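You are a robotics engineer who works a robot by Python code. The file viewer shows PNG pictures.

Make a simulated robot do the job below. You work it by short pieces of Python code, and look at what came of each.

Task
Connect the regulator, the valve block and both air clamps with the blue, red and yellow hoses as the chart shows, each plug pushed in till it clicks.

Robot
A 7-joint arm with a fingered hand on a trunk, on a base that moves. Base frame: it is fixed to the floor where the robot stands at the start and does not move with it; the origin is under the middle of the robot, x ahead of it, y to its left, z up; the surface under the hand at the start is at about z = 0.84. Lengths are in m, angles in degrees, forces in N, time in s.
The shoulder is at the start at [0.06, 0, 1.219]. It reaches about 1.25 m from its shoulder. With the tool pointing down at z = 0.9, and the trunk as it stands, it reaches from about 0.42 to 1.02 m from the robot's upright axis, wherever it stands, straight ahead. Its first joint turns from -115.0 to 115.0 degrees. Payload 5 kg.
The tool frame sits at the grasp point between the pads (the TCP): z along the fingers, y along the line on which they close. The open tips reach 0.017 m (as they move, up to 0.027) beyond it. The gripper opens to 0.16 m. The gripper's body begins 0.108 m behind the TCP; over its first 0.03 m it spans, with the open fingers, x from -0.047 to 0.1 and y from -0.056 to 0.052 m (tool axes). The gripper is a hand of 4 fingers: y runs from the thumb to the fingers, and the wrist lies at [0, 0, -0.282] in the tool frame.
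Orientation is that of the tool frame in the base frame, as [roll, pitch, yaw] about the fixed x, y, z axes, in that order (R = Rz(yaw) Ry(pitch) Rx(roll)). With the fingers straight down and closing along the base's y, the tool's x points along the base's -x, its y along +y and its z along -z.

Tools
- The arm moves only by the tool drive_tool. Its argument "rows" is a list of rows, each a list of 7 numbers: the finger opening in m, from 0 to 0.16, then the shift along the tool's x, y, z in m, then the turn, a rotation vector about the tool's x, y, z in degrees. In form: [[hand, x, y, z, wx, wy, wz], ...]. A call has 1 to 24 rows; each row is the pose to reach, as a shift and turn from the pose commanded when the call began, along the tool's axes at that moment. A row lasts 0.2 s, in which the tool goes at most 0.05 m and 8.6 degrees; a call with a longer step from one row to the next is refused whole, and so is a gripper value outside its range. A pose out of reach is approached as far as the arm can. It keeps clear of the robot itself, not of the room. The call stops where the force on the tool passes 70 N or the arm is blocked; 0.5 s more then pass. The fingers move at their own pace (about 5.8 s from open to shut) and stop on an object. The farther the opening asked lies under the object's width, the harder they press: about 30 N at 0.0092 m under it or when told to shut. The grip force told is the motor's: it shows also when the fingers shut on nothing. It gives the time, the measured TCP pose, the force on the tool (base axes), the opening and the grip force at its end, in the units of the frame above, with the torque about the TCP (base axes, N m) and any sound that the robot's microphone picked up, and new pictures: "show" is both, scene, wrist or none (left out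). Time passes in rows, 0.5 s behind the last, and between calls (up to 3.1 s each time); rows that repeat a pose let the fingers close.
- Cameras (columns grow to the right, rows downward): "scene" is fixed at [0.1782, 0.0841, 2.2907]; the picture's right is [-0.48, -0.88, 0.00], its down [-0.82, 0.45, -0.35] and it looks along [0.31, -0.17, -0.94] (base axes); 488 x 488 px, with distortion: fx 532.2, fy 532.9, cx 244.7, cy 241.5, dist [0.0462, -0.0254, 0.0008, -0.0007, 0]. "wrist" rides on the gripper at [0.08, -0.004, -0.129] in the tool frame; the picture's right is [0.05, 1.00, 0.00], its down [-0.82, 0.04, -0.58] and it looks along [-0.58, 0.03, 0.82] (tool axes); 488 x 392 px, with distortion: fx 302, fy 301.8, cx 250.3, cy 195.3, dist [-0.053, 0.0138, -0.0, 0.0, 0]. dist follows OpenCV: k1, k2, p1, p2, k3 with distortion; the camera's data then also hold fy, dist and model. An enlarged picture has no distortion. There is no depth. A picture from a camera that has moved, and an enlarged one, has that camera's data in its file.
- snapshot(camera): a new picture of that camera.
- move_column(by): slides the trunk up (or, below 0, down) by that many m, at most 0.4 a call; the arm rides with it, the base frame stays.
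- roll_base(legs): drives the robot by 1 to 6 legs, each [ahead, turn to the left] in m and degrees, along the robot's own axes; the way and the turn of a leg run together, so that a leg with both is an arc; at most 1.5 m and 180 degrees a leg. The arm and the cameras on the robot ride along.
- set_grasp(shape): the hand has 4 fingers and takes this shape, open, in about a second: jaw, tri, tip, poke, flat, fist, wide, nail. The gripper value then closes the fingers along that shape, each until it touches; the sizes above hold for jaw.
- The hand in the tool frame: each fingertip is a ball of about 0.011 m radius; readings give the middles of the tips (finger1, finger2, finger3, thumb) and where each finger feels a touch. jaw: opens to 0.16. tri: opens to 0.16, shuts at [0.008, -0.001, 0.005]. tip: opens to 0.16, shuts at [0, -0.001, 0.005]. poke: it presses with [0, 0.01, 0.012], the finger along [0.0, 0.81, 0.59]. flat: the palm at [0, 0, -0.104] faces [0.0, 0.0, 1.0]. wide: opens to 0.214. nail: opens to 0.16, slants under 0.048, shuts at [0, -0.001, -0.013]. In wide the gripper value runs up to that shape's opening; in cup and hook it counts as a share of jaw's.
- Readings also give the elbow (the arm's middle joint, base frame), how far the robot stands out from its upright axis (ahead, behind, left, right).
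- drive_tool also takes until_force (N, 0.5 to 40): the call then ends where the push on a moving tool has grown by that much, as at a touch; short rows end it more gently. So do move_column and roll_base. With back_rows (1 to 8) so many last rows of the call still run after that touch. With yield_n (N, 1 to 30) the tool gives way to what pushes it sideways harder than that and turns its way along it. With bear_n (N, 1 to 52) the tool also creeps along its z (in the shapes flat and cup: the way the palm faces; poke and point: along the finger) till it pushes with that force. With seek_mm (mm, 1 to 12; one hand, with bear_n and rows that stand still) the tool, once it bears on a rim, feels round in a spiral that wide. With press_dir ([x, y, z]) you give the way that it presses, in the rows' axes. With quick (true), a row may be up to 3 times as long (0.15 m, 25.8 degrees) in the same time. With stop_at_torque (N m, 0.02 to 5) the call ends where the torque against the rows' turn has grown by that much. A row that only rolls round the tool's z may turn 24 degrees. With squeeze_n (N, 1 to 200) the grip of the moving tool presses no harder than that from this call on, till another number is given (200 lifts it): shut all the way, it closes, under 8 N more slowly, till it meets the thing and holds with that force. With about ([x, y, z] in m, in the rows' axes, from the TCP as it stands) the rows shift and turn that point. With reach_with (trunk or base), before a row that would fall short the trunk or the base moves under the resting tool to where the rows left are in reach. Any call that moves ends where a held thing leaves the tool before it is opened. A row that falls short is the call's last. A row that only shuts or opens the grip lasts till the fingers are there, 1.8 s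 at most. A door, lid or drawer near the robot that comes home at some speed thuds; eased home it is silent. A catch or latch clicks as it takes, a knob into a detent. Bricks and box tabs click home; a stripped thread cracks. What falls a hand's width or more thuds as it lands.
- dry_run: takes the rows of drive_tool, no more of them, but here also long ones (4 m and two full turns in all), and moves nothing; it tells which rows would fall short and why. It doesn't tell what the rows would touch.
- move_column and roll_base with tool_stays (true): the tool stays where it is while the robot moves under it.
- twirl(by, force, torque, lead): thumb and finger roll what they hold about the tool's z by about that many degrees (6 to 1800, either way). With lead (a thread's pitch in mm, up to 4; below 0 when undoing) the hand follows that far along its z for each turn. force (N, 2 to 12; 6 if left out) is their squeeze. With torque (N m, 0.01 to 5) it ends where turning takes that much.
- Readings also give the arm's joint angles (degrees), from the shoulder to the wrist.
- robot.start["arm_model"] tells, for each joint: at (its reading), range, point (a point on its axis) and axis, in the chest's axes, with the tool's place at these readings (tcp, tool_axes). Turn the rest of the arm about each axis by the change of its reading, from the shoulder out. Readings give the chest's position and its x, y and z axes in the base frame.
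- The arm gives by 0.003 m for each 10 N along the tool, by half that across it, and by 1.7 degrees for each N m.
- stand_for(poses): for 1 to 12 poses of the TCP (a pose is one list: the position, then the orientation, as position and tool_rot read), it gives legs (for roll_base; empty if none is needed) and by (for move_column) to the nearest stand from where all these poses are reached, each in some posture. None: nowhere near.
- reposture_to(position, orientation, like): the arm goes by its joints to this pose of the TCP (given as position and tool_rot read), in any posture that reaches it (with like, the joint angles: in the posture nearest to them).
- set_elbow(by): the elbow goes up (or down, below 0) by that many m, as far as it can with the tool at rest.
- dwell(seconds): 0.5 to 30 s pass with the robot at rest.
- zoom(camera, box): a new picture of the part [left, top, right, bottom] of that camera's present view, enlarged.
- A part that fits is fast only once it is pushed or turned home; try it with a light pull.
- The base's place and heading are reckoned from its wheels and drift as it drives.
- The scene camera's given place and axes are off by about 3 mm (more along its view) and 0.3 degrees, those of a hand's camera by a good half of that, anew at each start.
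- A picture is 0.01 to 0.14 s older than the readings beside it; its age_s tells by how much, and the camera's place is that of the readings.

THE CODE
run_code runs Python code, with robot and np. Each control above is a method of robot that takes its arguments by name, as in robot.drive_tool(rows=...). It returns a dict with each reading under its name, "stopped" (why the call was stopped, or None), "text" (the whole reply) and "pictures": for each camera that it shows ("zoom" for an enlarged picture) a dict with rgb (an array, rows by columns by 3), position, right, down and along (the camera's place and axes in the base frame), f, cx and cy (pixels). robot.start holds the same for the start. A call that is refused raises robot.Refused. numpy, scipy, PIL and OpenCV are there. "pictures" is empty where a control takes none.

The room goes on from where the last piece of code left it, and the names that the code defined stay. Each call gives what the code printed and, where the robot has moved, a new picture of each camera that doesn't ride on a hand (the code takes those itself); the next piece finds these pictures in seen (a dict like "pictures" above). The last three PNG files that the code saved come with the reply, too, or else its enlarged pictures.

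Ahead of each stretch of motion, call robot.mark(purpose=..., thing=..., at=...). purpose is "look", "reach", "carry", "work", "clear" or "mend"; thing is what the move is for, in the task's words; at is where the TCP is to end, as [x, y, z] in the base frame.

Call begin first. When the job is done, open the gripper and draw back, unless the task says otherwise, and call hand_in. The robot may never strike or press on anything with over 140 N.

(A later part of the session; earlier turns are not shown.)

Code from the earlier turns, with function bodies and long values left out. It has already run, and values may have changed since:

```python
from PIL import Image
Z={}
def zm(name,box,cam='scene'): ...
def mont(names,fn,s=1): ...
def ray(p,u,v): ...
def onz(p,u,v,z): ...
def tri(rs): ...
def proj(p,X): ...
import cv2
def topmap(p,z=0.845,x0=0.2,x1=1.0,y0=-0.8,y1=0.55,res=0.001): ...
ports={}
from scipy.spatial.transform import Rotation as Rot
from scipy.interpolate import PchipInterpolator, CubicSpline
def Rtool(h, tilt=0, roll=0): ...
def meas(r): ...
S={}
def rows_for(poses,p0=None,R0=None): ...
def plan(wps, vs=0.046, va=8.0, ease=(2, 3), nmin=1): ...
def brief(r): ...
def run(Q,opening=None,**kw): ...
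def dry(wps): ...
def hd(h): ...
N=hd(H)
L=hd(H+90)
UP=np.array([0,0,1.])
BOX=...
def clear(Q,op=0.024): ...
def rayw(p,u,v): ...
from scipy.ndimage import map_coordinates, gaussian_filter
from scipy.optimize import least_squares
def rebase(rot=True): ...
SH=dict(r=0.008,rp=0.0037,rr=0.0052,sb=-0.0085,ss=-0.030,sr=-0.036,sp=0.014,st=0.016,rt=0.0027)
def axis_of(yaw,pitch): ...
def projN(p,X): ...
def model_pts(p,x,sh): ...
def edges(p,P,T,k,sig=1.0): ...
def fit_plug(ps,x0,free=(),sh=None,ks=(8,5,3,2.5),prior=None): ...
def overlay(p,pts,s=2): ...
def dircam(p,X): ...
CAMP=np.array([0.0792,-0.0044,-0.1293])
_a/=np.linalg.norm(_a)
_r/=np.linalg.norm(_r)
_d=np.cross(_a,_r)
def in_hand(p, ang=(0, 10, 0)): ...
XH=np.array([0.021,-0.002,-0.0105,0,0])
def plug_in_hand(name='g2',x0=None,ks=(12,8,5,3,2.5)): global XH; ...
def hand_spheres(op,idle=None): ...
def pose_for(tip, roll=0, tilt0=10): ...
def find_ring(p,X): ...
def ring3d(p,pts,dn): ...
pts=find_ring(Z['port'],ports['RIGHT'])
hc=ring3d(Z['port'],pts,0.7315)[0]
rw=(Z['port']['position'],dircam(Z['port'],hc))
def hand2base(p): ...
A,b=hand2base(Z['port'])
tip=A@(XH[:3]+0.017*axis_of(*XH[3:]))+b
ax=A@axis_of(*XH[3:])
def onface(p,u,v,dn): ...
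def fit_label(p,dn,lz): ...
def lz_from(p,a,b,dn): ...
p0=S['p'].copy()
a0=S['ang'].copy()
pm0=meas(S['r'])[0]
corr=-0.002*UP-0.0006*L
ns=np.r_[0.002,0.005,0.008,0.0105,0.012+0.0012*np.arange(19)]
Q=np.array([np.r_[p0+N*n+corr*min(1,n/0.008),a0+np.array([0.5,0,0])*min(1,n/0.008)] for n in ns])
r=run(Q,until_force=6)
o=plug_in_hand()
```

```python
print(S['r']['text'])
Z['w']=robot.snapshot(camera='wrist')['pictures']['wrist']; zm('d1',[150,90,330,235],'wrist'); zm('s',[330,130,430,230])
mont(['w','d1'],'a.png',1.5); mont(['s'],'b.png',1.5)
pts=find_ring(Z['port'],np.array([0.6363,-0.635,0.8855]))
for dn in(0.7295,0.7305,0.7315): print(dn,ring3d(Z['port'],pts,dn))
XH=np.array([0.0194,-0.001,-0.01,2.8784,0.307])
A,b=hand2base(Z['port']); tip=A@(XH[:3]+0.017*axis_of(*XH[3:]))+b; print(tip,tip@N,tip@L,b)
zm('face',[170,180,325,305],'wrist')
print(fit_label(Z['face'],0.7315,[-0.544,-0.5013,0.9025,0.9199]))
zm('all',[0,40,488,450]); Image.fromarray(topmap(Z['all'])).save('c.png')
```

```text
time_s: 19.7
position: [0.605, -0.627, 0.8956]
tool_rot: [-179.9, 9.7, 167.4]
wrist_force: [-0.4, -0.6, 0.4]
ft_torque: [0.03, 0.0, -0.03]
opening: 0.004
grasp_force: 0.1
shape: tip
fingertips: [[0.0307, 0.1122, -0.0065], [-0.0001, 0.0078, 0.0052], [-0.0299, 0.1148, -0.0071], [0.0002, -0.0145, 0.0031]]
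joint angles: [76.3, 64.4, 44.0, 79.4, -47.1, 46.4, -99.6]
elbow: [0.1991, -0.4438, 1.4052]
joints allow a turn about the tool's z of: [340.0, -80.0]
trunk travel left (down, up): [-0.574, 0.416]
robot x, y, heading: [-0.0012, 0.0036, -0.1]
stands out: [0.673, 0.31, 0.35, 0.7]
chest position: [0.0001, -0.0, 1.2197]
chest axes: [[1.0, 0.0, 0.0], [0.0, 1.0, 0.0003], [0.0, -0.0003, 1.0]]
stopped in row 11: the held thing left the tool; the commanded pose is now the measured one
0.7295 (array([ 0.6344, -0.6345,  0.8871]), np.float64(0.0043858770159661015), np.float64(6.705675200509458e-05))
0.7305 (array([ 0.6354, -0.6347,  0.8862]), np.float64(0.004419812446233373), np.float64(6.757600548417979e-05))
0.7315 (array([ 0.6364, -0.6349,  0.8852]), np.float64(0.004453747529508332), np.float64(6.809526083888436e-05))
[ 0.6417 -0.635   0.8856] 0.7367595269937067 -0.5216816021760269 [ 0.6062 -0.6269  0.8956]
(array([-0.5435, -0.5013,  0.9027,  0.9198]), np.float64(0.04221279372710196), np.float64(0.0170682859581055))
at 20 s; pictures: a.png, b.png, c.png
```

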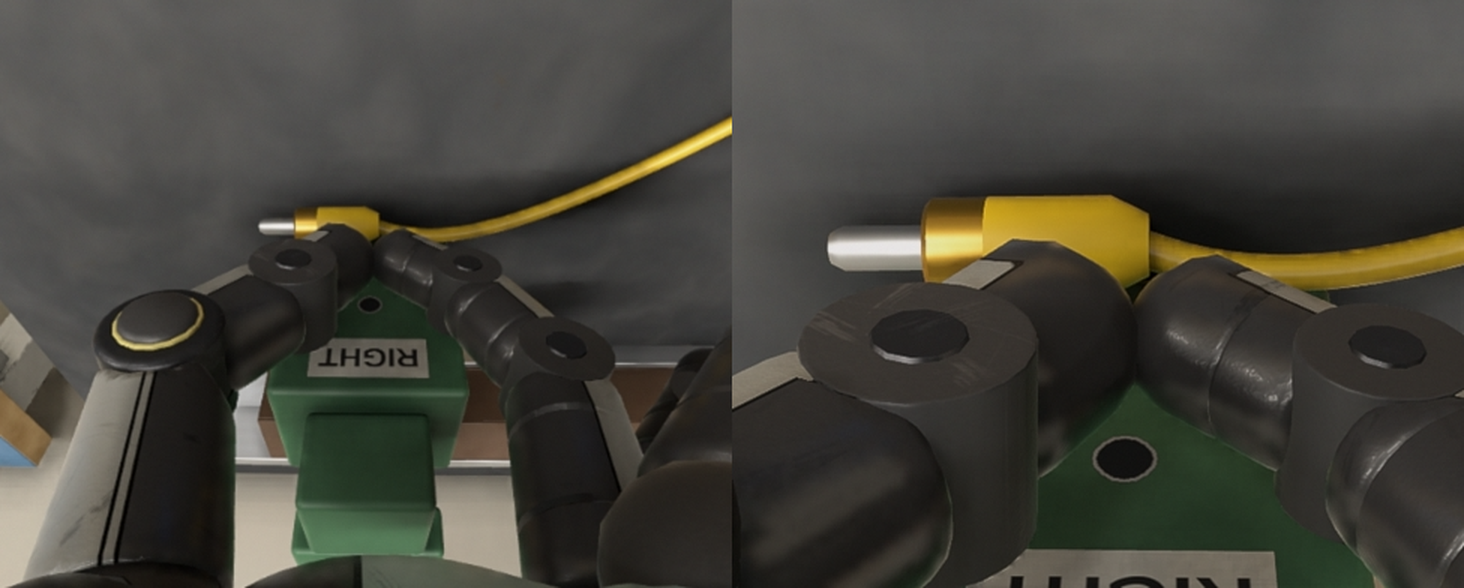

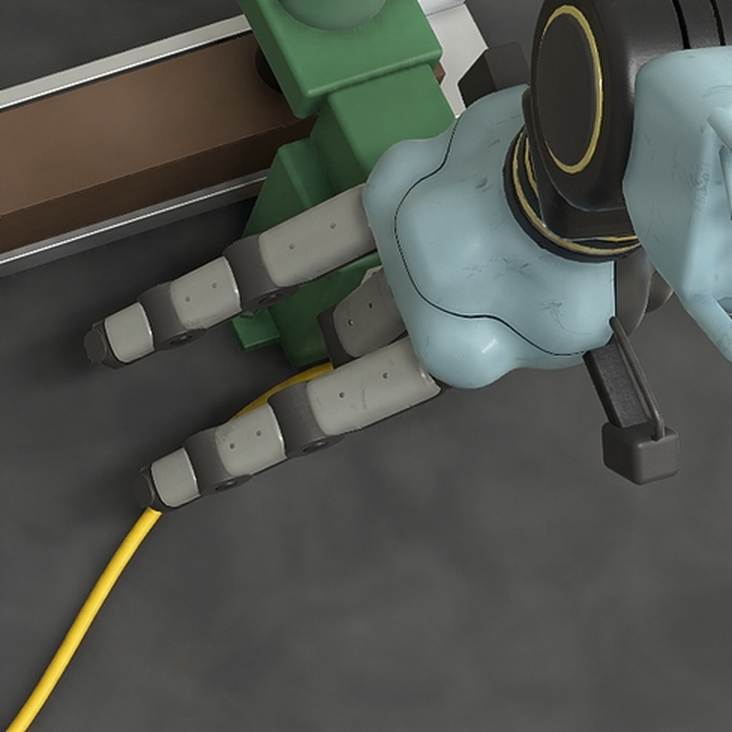

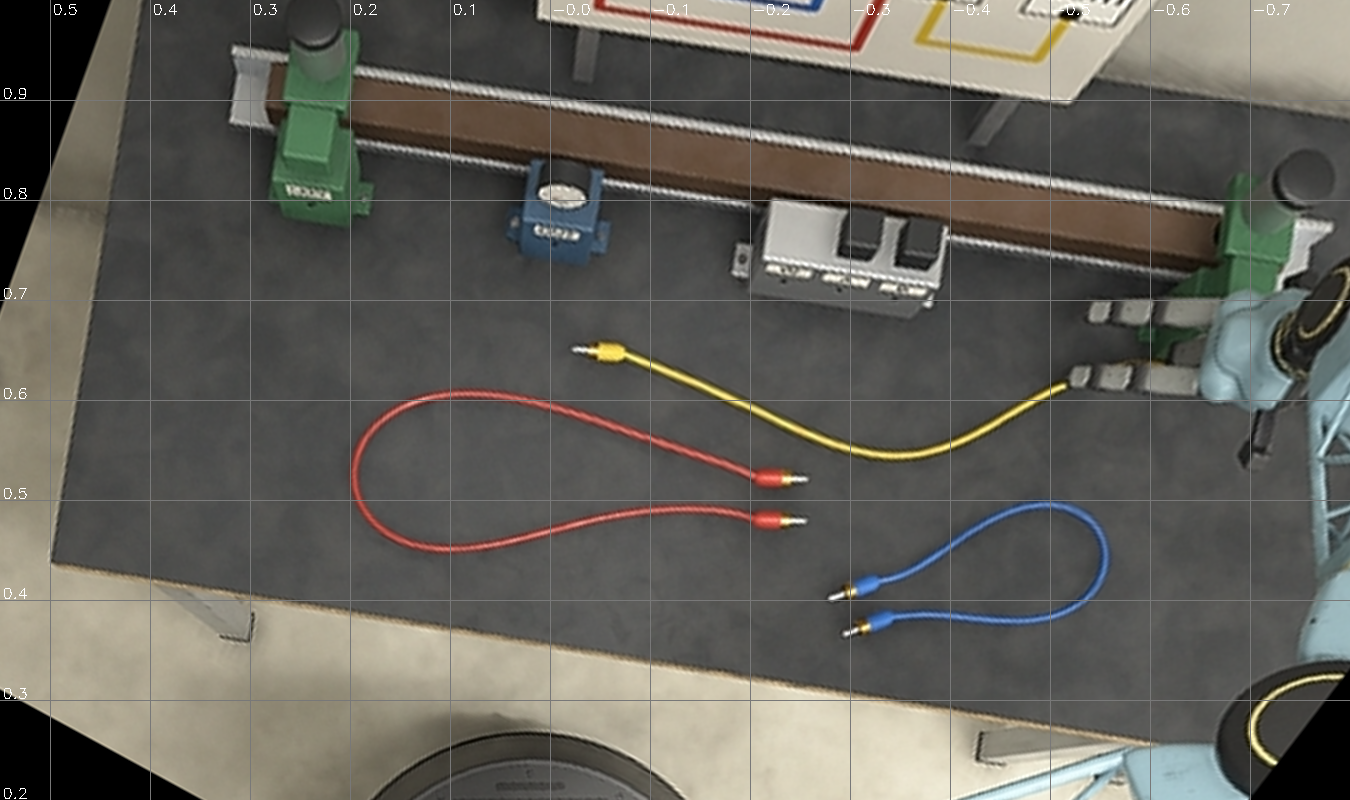

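```python
zm('y2',[180,232,240,292]); mont(['y2'],'b.png')
x,_=fit_plug([Z['y2']],np.r_[0.650,-0.039,0.8487,86,0],prior=lambda x:[x[4]*20,(x[2]-0.8487)*1e5]); print(x)
g=x[:3]-0.02*axis_of(*x[3:]); print(g)
wps=[([0.57,-0.56,0.95],(0,5,0)),([0.60,-0.16,0.96],(75,0,0)),([g[0],g[1],0.895],(x[3],0,0))]
print(dry(wps+[([g[0],g[1],0.84],(x[3],0,0)),([0.49,0.11,0.92],(95,0,0))]))
Q=plan(wps,vs=0.04); print(clear(Q,0.12))
```

```text
fit n 104 med 0.22 rms 0.47
[ 0.6475 -0.0386  0.8487 84.8998 -0.0006]
[ 0.6458 -0.0586  0.8487]
every row is in reach
fingertips at the last pose, as now bent (base frame): [[0.369, 0.069, 0.932], [0.482, 0.109, 0.912], [0.364, 0.129, 0.932], [0.502, 0.111, 0.915]]
((0.0166, 'OUT', [0.0, -0.076, -0.029]), 18, 19)
at 20 s; pictures: scene, b.png
```

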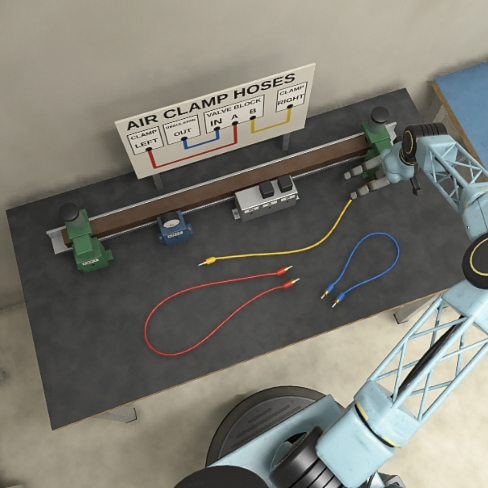

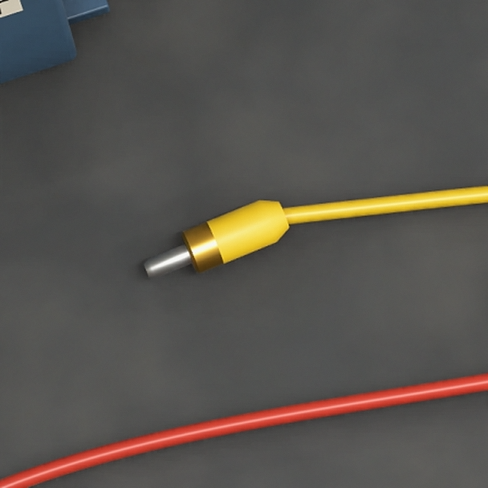

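```python
robot.mark(purpose='reach',thing='yellow hose, other plug',at=[0.646,-0.059,0.842])
r=robot.set_grasp(shape='nail'); S['r']=r; brief(r)
run(Q,0.056)
Z['w']=robot.snapshot(camera='wrist')['pictures']['wrist']; mont(['w'],'a.png',2)
```

```text
{'time_s': 21.0, 'stopped': None, 'position': [0.6055, -0.6268, 0.8957], 'tool_rot': [-179.9, 9.7, 167.4], 'wrist_force': [-0.5, 0.9, 0.4], 'ft_torque': [-0.02, -0.03, 0.0], 'opening': 0.1589, 'grasp_force': 0.1, 'joint angles': [76.3, 64.3, 44.0, 79.4, -47.1, 46.4, -99.6]}
   fingertips: [[0.0297, 0.1236, -0.0149], [0.0002, 0.0828, 0.0089], [-0.0303, 0.1237, -0.0136], [-0.0003, -0.0851, 0.0078]]
   elbow: [0.1991, -0.4438, 1.4052]
{'time_s': 25.3, 'stopped': None, 'position': [0.6463, -0.0588, 0.8938], 'tool_rot': [-179.8, -0.4, -95.1], 'wrist_force': [0.9, -0.1, 0.8], 'ft_torque': [-0.02, 0.01, -0.02], 'opening': 0.056, 'grasp_force': 0.0, 'joint angles': [48.4, 58.2, 56.5, 115.0, -69.1, 49.8, -125.7]}
   fingertips: [[0.0304, 0.1248, -0.0144], [0.0005, 0.0375, -0.0049], [-0.0303, 0.1237, -0.0136], [-0.0005, -0.041, -0.0078]]
   elbow: [0.3763, -0.3029, 1.4621]
   joints allow a turn about the tool's z of: [360.0, -50.0]
  err [ 0.0005 -0.0002 -0.0012] [-0.4162 -0.1636  0.0009]
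at 25 s; pictures: scene, a.png
```

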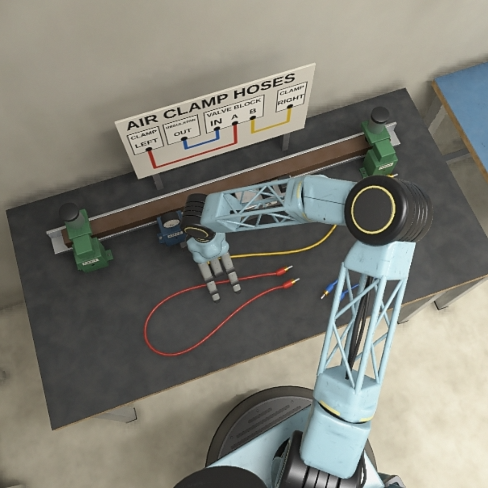

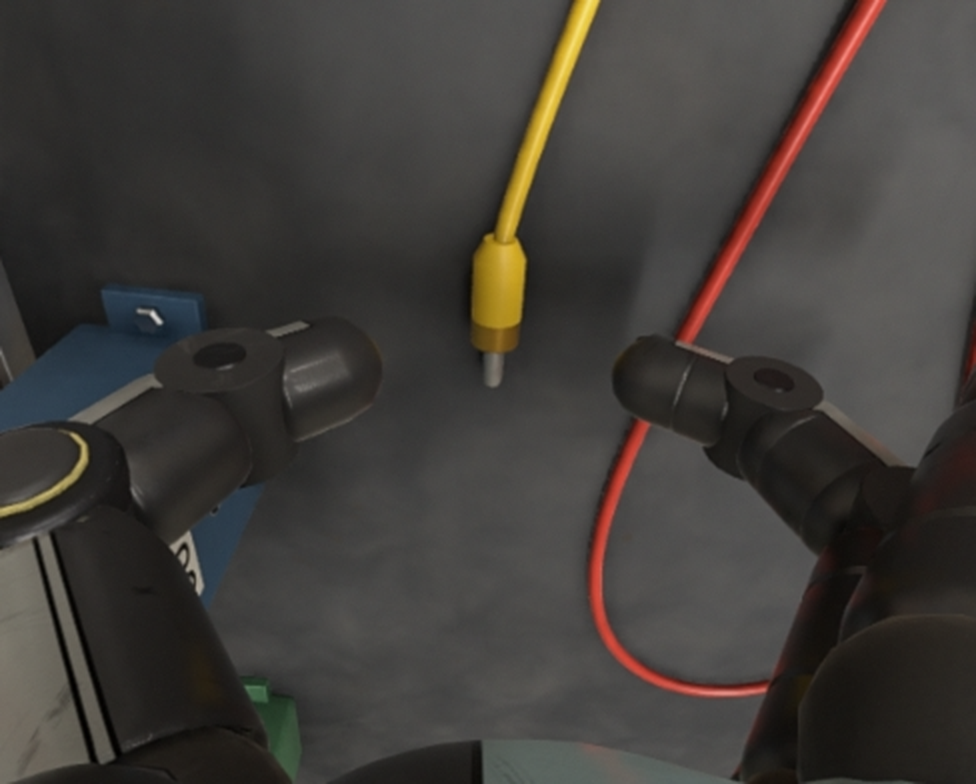

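```python
def plug_on_table(x0,name='h2',w=100):
    p=robot.snapshot(camera='wrist')['pictures']['wrist']; Z['w']=p
    u=proj(p,x0[:3]-0.01*axis_of(*x0[3:])); q=zm(name,[int(u[0]-w/2),int(u[1]-w*.43),int(u[0]+w/2),int(u[1]+w*.43)],'wrist')
    x,_=fit_plug([q],x0,ks=(18,12),prior=lambda x:[x[4]*20,(x[2]-0.8487)*1e5])
    x,_=fit_plug([q],x,ks=(6,4,3,2.5),prior=lambda x:[x[4]*20]); print('plug',x)
    return x,overlay(q,model_pts(q,x,SH)[0])[:,150:850]
def joints(pix):
    q=in_hand(Z['w'],(0,0,0))
    for (u,v),xx in zip(pix,(.011,.012,.013,.014)):
        o,d=rayw(q,u,v); P=o+d*(-xx-o[0])/d[0]; print((P*[-1,1,-1]))
joints([(773/2,379/2),(890/2,500/2),(219/2,354/2),(10/2,468/2)])
x,o=plug_on_table(x); g=x[:3]-0.02*axis_of(*x[3:])
pm,_=meas(S['r']); t=g+hd(x[3]+90)*0.0015; print(g,t,pm,S['p'])
Q=plan([([t[0],t[1],0.858],(x[3],0,0))],vs=0.009)
run(Q,0.026)
Z['w']=robot.snapshot(camera='wrist')['pictures']['wrist']; mont(['w'],'a.png',2); Image.fromarray(o).save('b.png')
```

```text
[ 0.011   0.057  -0.0243]
[ 0.012   0.0629 -0.0606]
[ 0.013  -0.0577 -0.027 ]
[ 0.014  -0.0763 -0.063 ]
fit n 120 med 0.25 rms 2.75
fit n 116 med 0.25 rms 0.56
plug [ 0.6494 -0.0372  0.849  84.3626 -0.0078]
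[ 0.6474 -0.0571  0.849 ] [ 0.6459 -0.057   0.849 ] [ 0.6463 -0.0588  0.8938] [ 0.6458 -0.0586  0.895 ]
{'time_s': 27.1, 'stopped': None, 'position': [0.6468, -0.0576, 0.8562], 'tool_rot': [-179.7, -0.4, -95.6], 'wrist_force': [0.8, -0.5, 0.7], 'ft_torque': [-0.01, -0.02, 0.01], 'opening': 0.0258, 'grasp_force': 0.0, 'joint angles': [46.2, 60.5, 53.1, 114.4, -72.2, 47.4, -123.2]}
   fingertips: [[0.0304, 0.1248, -0.0144], [0.0, 0.0227, -0.0114], [-0.0303, 0.1232, -0.0139], [-0.0002, -0.0258, -0.0138]]
   elbow: [0.3968, -0.3009, 1.4401]
   joints allow a turn about the tool's z of: [360.0, -50.0]
  err [ 0.0009 -0.0006 -0.0018] [-0.4274 -0.2594  0.0385]
at 27 s; pictures: scene, a.png, b.png
```

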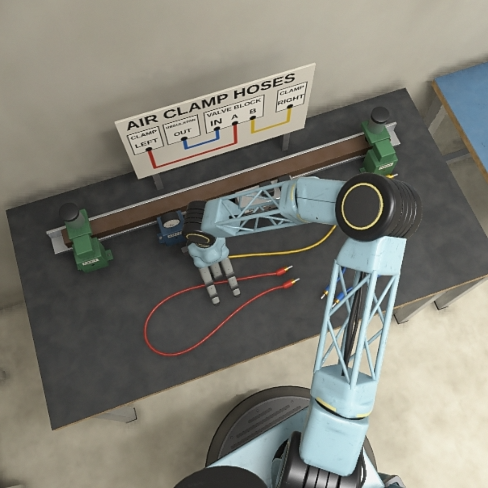

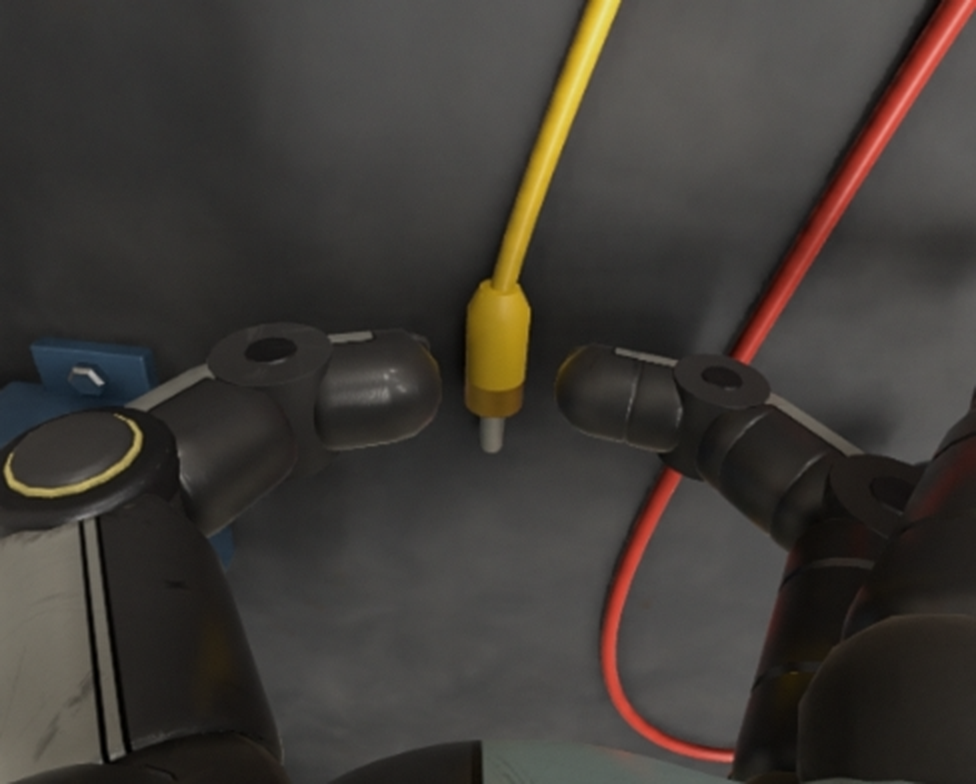

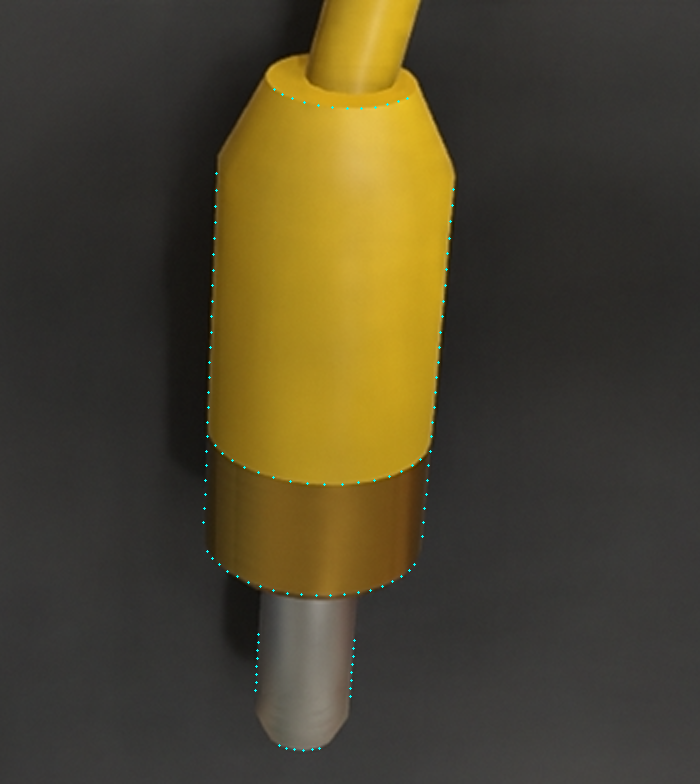

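```python
joints([(722/2,377/2),(893/2,495/2),(270/2,348/2),(73/2,455/2)])
p0=S['p'].copy(); h=S['ang'][0]
zs=[0.855,0.851,0.848,0.846,0.845,0.844,0.843,0.842,0.841,0.840,0.839,0.838]
Q=np.array([[p0[0],p0[1],z,h,0,min(1,(i+1)/3)] for i,z in enumerate(zs)])
run(Q,until_force=3)
x,o=plug_on_table(x)
zm('g1',[160,120,340,265],'wrist'); mont(['w','g1'],'a.png',1.5)
```

```text
[ 0.011   0.0458 -0.0244]
[ 0.012   0.0641 -0.0594]
[ 0.013  -0.0484 -0.0239]
[ 0.014  -0.0684 -0.0595]
{'time_s': 29.7, 'stopped': None, 'position': [0.6474, -0.0574, 0.8382], 'tool_rot': [179.1, 0.2, -95.4], 'wrist_force': [0.1, -0.3, 3.3], 'ft_torque': [-0.03, -0.07, 0.01], 'opening': 0.0264, 'grasp_force': 0.0, 'joint angles': [45.8, 62.6, 52.2, 113.2, -72.5, 47.4, -123.8]}
   fingertips: [[0.0304, 0.1248, -0.0144], [0.0, 0.0227, -0.0114], [-0.0295, 0.1243, -0.0142], [-0.0002, -0.0258, -0.0138]]
   touch: [-, [0.0004, 0.0166, -0.0008], -, [0.0002, -0.0263, -0.0016]]
   elbow: [0.4034, -0.3039, 1.4275]
   joints allow a turn about the tool's z of: [360.0, -50.0]
  err [ 0.0015 -0.0004  0.0002] [ 0.1895 -0.1188  0.2373]
fit n 115 med 0.22 rms 2.34
fit n 112 med 0.08 rms 0.46
plug [ 0.648  -0.0388  0.8487 84.3992 -0.1676]
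at 30 s; pictures: scene, a.png
```

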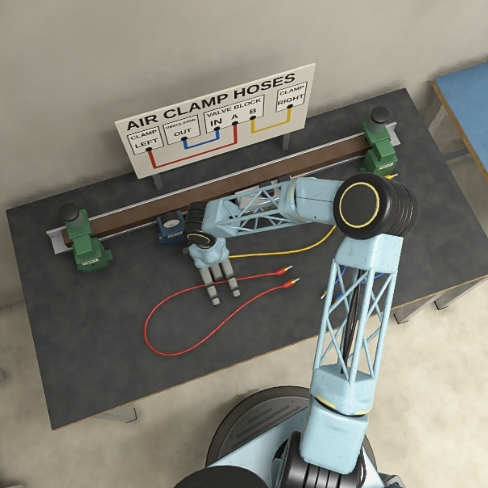

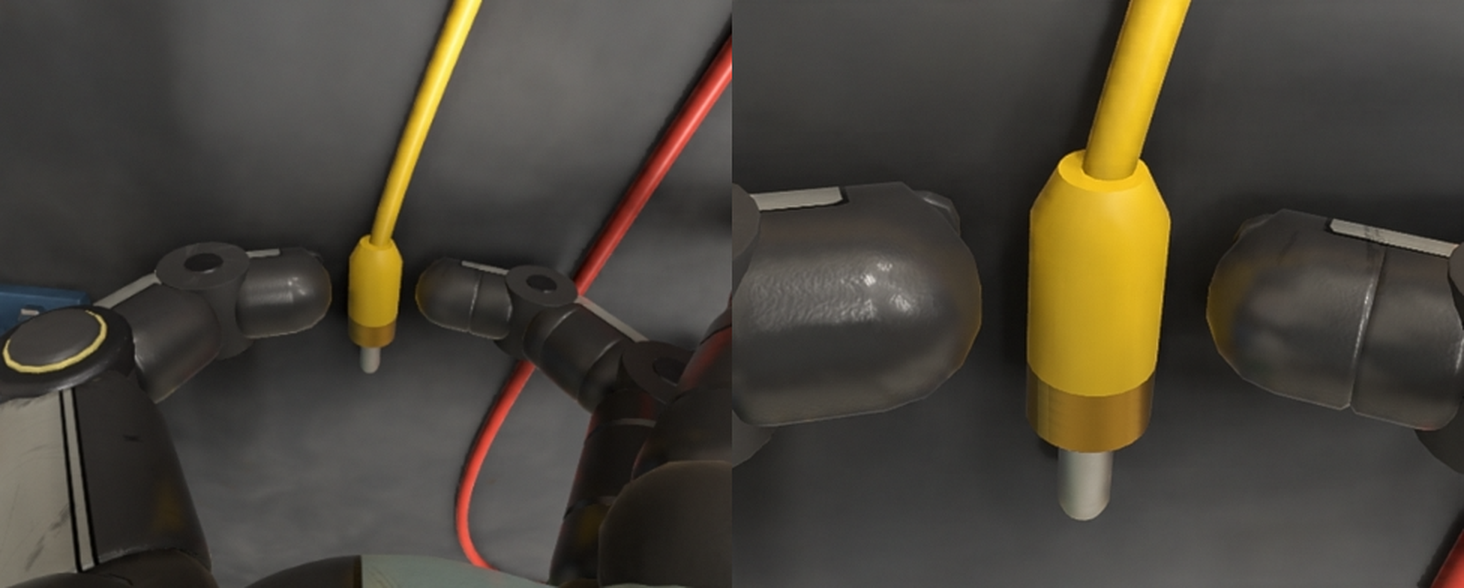

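```python
r=robot.drive_tool(rows=[[0,0,0,0,0,0,0]]*2,squeeze_n=8,bear_n=3); S['r']=r; brief(r); S['open']=0
def in_hand(p,ang=(0,0,0)):
    R=Rtool(*ang); q=dict(p); q.update(position=R@CAMP,right=R@_r,down=R@_d,along=R@_a); return q
def plug_in_hand(name='g2',x0=None,ks=(12,8,5,3,2.5)):
    global XH
    p=in_hand(zm(name,[182,148,318,258],'wrist'))
    XH,_=fit_plug([p],XH if x0 is None else x0,ks=ks); print('in hand',XH,'tip',XH[:3]+0.017*axis_of(*XH[3:]),'grip',XH[:3]-0.02*axis_of(*XH[3:]))
    return overlay(p,model_pts(p,XH,SH)[0])[:,150:850]
X0=np.array([0.019,-0.0015,0.0103,0,0])
o=plug_in_hand(x0=X0); Z['w']=robot.snapshot(camera='wrist')['pictures']['wrist']
Image.fromarray(np.hstack([o,cv2.resize(Z['w']['rgb'],None,fx=2,fy=2)])).save('a.png')
```

```text
{'time_s': 31.6, 'stopped': None, 'position': [0.6453, -0.0575, 0.8396], 'tool_rot': [178.1, 0.2, -95.3], 'wrist_force': [-2.7, 0.3, 7.5], 'ft_torque': [0.13, 0.77, 0.03], 'opening': 0.0105, 'grasp_force': 7.8, 'joint angles': [45.8, 63.0, 52.6, 112.6, -71.0, 48.5, -125.2]}
   mean force: [-1.9, -0.12, 4.3]
   fingertips: [[0.0304, 0.1136, -0.0068], [0.0004, 0.0139, -0.012], [-0.0307, 0.1126, -0.0048], [0.0005, -0.0203, -0.0142]]
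   touch: [[0.0299, 0.1135, 0.0034], [-0.0003, 0.0065, -0.0105], [-0.0306, 0.1136, 0.0032], [0.0005, -0.0094, -0.0103]]
   elbow: [0.4035, -0.3008, 1.4234]
   joints allow a turn about the tool's z of: [360.0, -50.0]
fit n 84 med 0.16 rms 0.45
in hand [ 0.0208 -0.002   0.0104  0.6339 -0.7802] tip [ 0.0378 -0.0019  0.0102] grip [ 0.0008 -0.0023  0.0107]
at 32 s; pictures: scene, a.png
```

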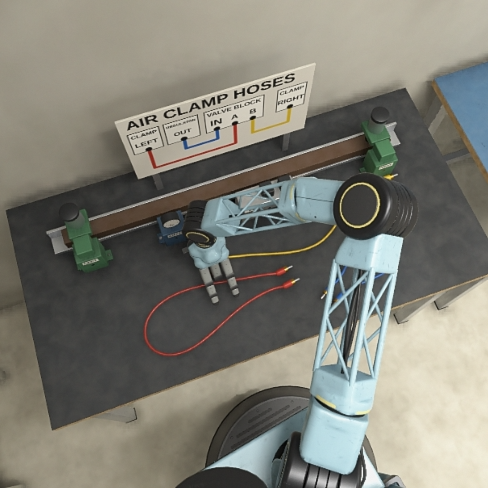

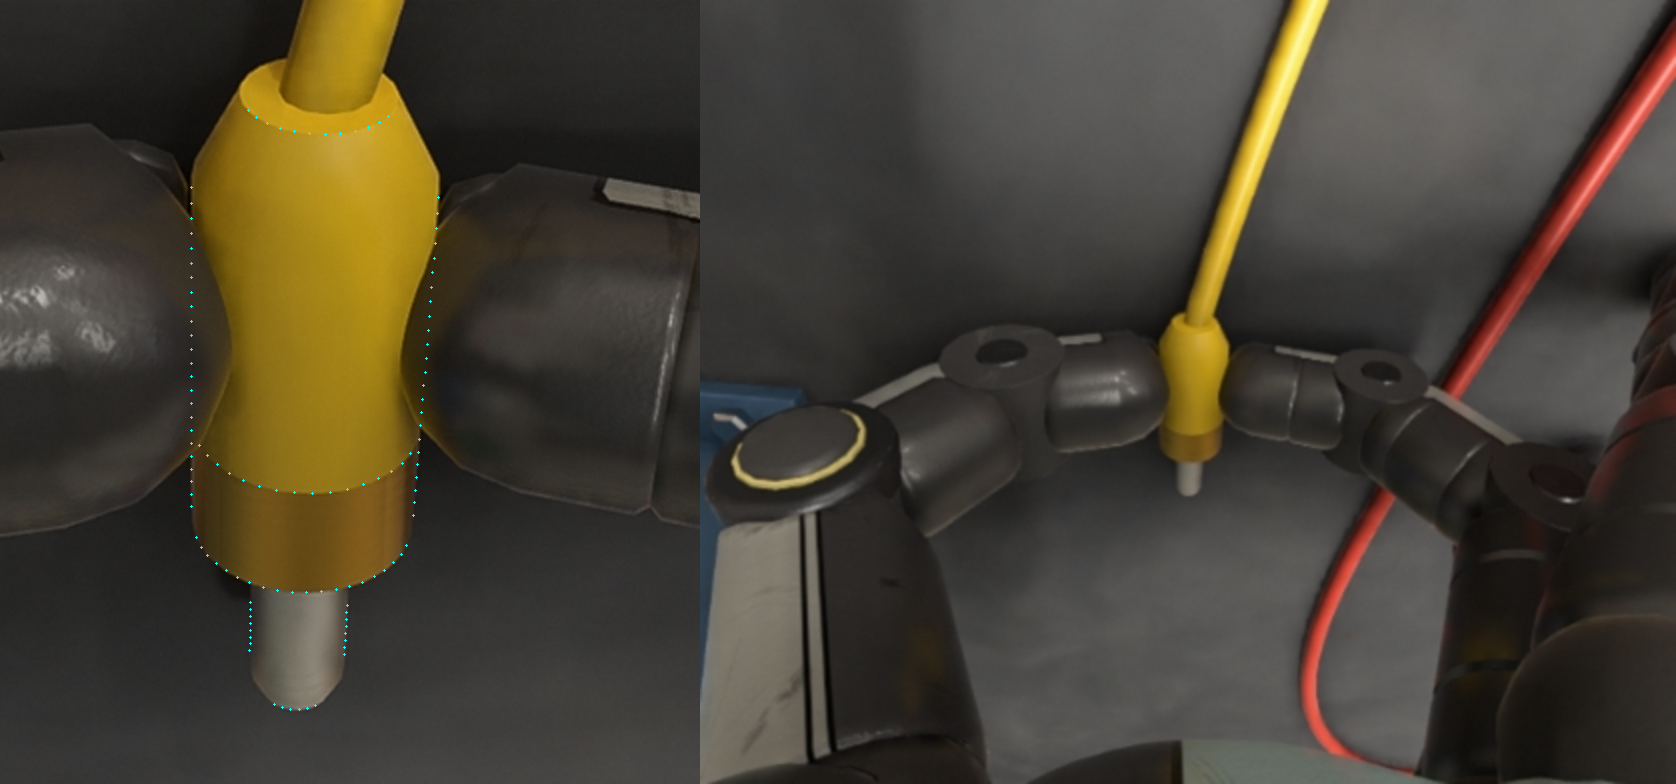

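```python
pd_=np.array([0.605,-0.627,0.8956]); Rd=Rot.from_euler('xyz',[-179.9,9.7,167.4],degrees=True).as_matrix()
for (u,v,xx) in [(181,339,-.019),(268,298,-.018),(228,485,.041),(314,444,.042)]:
    o,d=ray(Z['s'],u/1.5,v/1.5); o=Rd.T@(o-pd_); d=Rd.T@d; print(o+d*(xx-o[0])/d[0],d)
print(proj(Z['s'],pd_+Rd@[-0.03,0.114,-0.007])*1.5,proj(Z['s'],pd_+Rd@[0.03,0.113,-0.007])*1.5)
def nl(X,ref='A'): D=X-ports[ref]; return np.array([D@N,D@L,X[2]])
for nm,q in dict(topFL=(96,305),topFR=(437,198),solA_botL=(225,238),solA_botR=(293,217),solB_botL=(339,202),solB_botR=(405,181)).items(): print(nm,nl(onz(Z['valve'],*q,0.926)))
dn=ports['A']@N
for sb in(0.0,):
  for nm,q in dict(topFL=(96,307),topFR=(437,200),botL=(100,378),botR=(424,274)).items(): print(nm,nl(onface(Z['valve'],*q,dn+sb)))
for sb in(0.012,0.014):
  for nm,q in dict(solA_topL=(224,208),solA_topR=(295,186)).items(): print(sb,nm,nl(onface(Z['valve'],*q,dn+sb)))
zm('s2',[170,220,270,320]); zm('wf',[330,140,488,330],'wrist'); zm('wt',[0,140,220,330],'wrist'); mont(['s2','wf','wt'],'a.png',1)
Image.fromarray(Z['valve']['rgb']).resize((1464,1464),Image.BICUBIC).crop((100,200,1400,1200)).save('b.png')
```

```text
[-0.019   0.1118 -0.0502] [-0.2252 -0.3153  0.9219]
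[-0.018   0.0857 -0.0819] [-0.2276 -0.3368  0.9137]
[ 0.041   0.1125 -0.0505] [-0.1879 -0.3175  0.9295]
[ 0.042   0.0892 -0.0881] [-0.1906 -0.3388  0.9213]
[140.0711 348.3408] [189.3062 489.377 ]
topFL [0.0024 0.0838 0.926 ]
topFR [ 0.0014 -0.0835  0.926 ]
solA_botL [0.0146 0.0164 0.926 ]
solA_botR [ 0.0143 -0.017   0.926 ]
solB_botL [ 0.0145 -0.0398  0.926 ]
solB_botR [ 0.0145 -0.0726  0.926 ]
topFL [0.     0.0846 0.9295]
topFR [ 0.     -0.0828  0.9271]
botL [0.     0.083  0.8434]
botR [ 0.     -0.0844  0.8427]
0.012 solA_topL [0.012  0.0192 0.9653]
0.012 solA_topR [ 0.012  -0.015   0.9647]
0.014 solA_topL [0.014  0.0183 0.9607]
0.014 solA_topR [ 0.014  -0.0159  0.9601]
at 32 s; pictures: a.png, b.png
```

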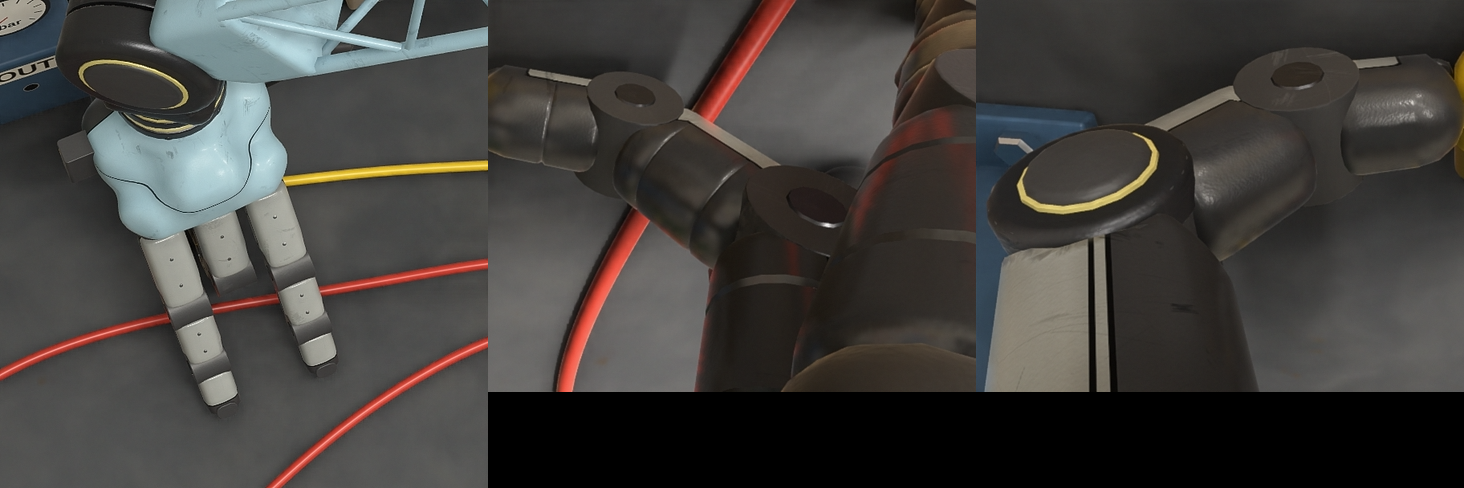

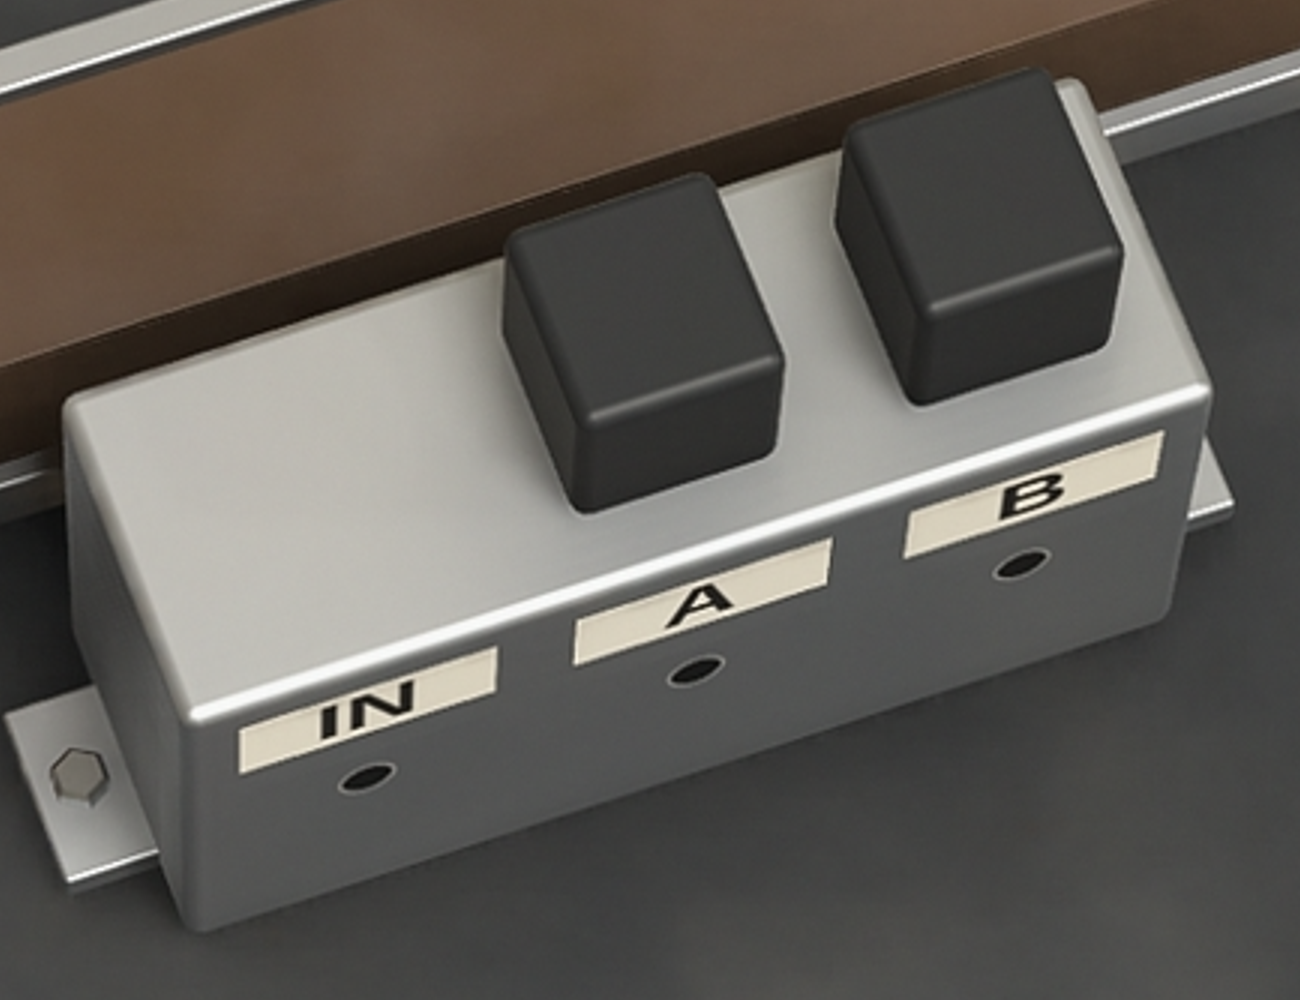

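```python
# hose length from the top view at the start
P=np.array([(386,292),(340,288),(290,277),(230,269),(180,277),(148,302),(135,345),(150,382),(200,398),(250,390),(300,366),(350,340),(392,331)])/1000.
t=np.r_[0,np.cumsum(np.linalg.norm(np.diff(P,axis=0),axis=1))]; C=CubicSpline(t,P)(np.linspace(0,t[-1],500)); print('yellow length',np.linalg.norm(np.diff(C,axis=0),axis=1).sum())
robot.mark(purpose='mend',thing='yellow hose: lift it so that its dropped plug comes clear of the clamp',at=[0.655,-0.395,1.40])
S['p']=np.array([S['p'][0],S['p'][1],0.839])
p0=S['p'].copy(); a0=S['ang'].copy()
run(np.array([np.r_[p0+UP*d,a0] for d in (0.004,0.011,0.019,0.027,0.035)]),squeeze_n=16)
o=plug_in_hand(); Z['w']=robot.snapshot(camera='wrist')['pictures']['wrist']
Image.fromarray(np.hstack([o,cv2.resize(Z['w']['rgb'],None,fx=2,fy=2)])).save('a.png')
print(dry([([0.64,-0.2,1.15],(40,0,0)),([0.655,-0.395,1.43],(-30,0,0)),([0.45,-0.5,1.1],(-60,0,0)),([0.57,-0.62,0.876],(-9,0,0))]))
```

```text
yellow length 0.5966090726888038
{'time_s': 33.1, 'stopped': None, 'position': [0.646, -0.0585, 0.8721], 'tool_rot': [179.3, 0.1, -95.5], 'wrist_force': [0.7, 0.0, 0.1], 'ft_torque': [-0.03, 0.03, 0.01], 'opening': 0.0084, 'grasp_force': 16.0, 'joint angles': [47.1, 59.8, 54.5, 113.9, -69.1, 48.9, -125.8]}
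   fingertips: [[0.0296, 0.0981, 0.0042], [-0.0001, 0.0128, -0.0122], [-0.0303, 0.0967, 0.0039], [-0.0001, -0.0193, -0.014]]
   touch: [-, [0.0003, 0.0056, -0.0115], -, [-0.0001, -0.0092, -0.0125]]
   elbow: [0.3864, -0.3019, 1.4488]
   joints allow a turn about the tool's z of: [360.0, -50.0]
  err [ 0.0001 -0.0015 -0.0019] [ 0.0704 -0.3083  0.1372]
fit n 80 med 0.2 rms 0.69
in hand [ 0.0209 -0.0022  0.0101  0.5142 -0.5907] tip [ 0.0379 -0.0021  0.01  ] grip [ 0.0009 -0.0024  0.0103]
every row is in reach
fingertips at the last pose, as now bent (base frame): [[0.556, -0.519, 0.871], [0.573, -0.608, 0.887], [0.616, -0.53, 0.871], [0.568, -0.639, 0.889]]
at 33 s; pictures: scene, a.png
```

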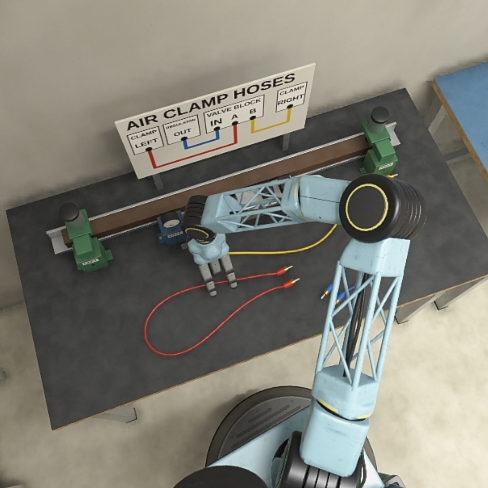

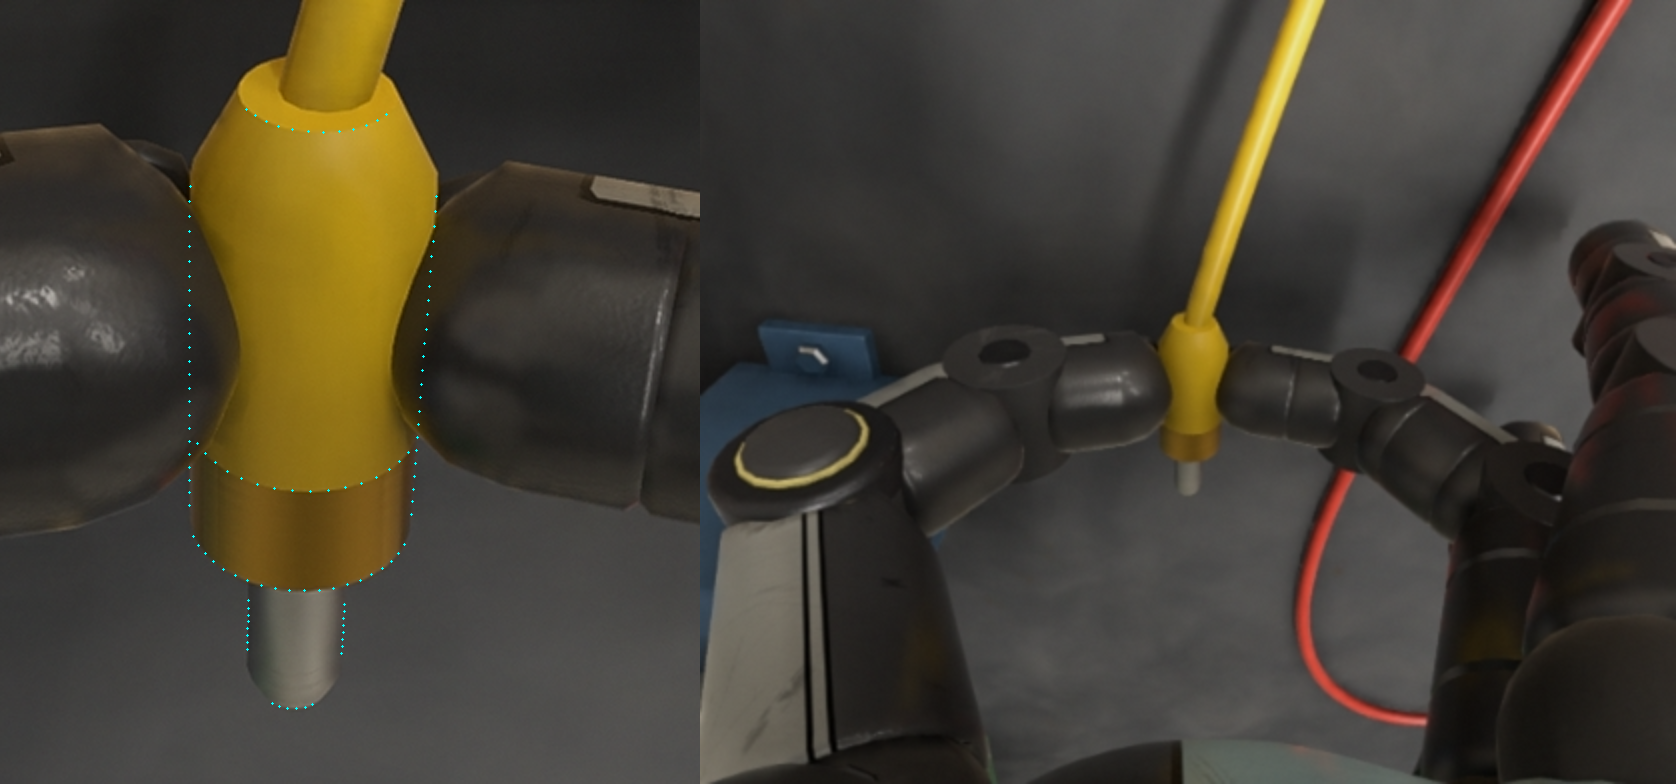

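```python
def hand_spheres(op,k=None):
    # nail shape; k: how far the idle fingers have come in (0 open, 0.4 light squeeze, 1 hard)
    s=[]
    def chain(pts,r):
        pts=np.array(pts,float)
        for a,b in zip(pts[:-1],pts[1:]):
            for t in np.linspace(0,1,6): s.append(np.r_[a+(b-a)*t,r])
    if k is None: k=KI if op<0.02 else 0
    for x in(-0.03,0.03):
        A=np.array([(x,0.03,-0.105),(x,0.082,-0.066),(x,0.112,-0.038),(x,0.124,-0.014),(x,0.127,-0.011)]); B=np.array([(x,0.03,-0.105),(x,0.072,-0.056),(x,0.092,-0.022),(x,0.095,0.004),(x,0.097,0.008)])
        chain(A+(B-A)*k,0.012)
    chain([(0,0.03,-0.105),(0,0.060+op/6,-0.059),(0,0.035+op*.4,-0.0244),(0,0.009+op/2,-0.012)],0.0115)
    chain([(0,-0.035,-0.11),(0,-0.064-op/6,-0.059),(0,-0.038-op*.4,-0.024),(0,-0.013-op/2,-0.014)],0.013)
    for x in(-0.035,0.035): chain([(x,-0.04,-0.118),(x,0.04,-0.118)],0.016)
    chain([(0.085,-0.015,-0.125),(0.085,0.01,-0.125)],0.02)
    return np.array(s)
KI=1
BOX[-1]=('A',0.0145,0.05,-0.072,0.017,0.9605); BOX[-2]=('A',0,0.06,-0.085,0.085,0.927)
Q=plan([([0.635,-0.17,1.15],(45,0,0)),([0.645,-0.41,1.43],(-30,0,0))],vs=0.04,ease=(2,4)); print(clear(Q,0.01))
run(Q)
zm('s',[250,110,450,310]); Z['w']=robot.snapshot(camera='wrist')['pictures']['wrist']; mont(['s','w'],'a.png',1.5)
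o=plug_in_hand()
```

```text
((0.0287, 'OUT', [0.0, -0.061, -0.052]), 0, 21)
{'time_s': 37.8, 'stopped': None, 'position': [0.6428, -0.41, 1.4295], 'tool_rot': [180.0, 0.1, 150.0], 'wrist_force': [-0.2, -0.7, -0.6], 'ft_torque': [-0.05, -0.04, 0.0], 'opening': 0.0083, 'grasp_force': 15.4, 'joint angles': [65.0, 33.2, 55.2, 62.6, -26.9, 95.9, -77.9]}
   fingertips: [[0.03, 0.0936, 0.0045], [-0.0001, 0.0128, -0.0122], [-0.0303, 0.0937, 0.0035], [-0.0001, -0.0193, -0.014]]
   touch: [-, [0.0, 0.0059, -0.0109], -, [-0.0003, -0.0095, -0.013]]
   elbow: [0.218, -0.2532, 1.6227]
   joints allow a turn about the tool's z of: [270.0, -110.0]
  err [-0.0022 -0.     -0.0005] [-0.05   -0.0866 -0.    ]
fit n 84 med 0.23 rms 0.29
in hand [ 0.021  -0.0022  0.0104  0.5446  0.4544] tip [ 0.038  -0.002   0.0105] grip [ 0.001  -0.0024  0.0102]
at 38 s; pictures: scene, a.png
```

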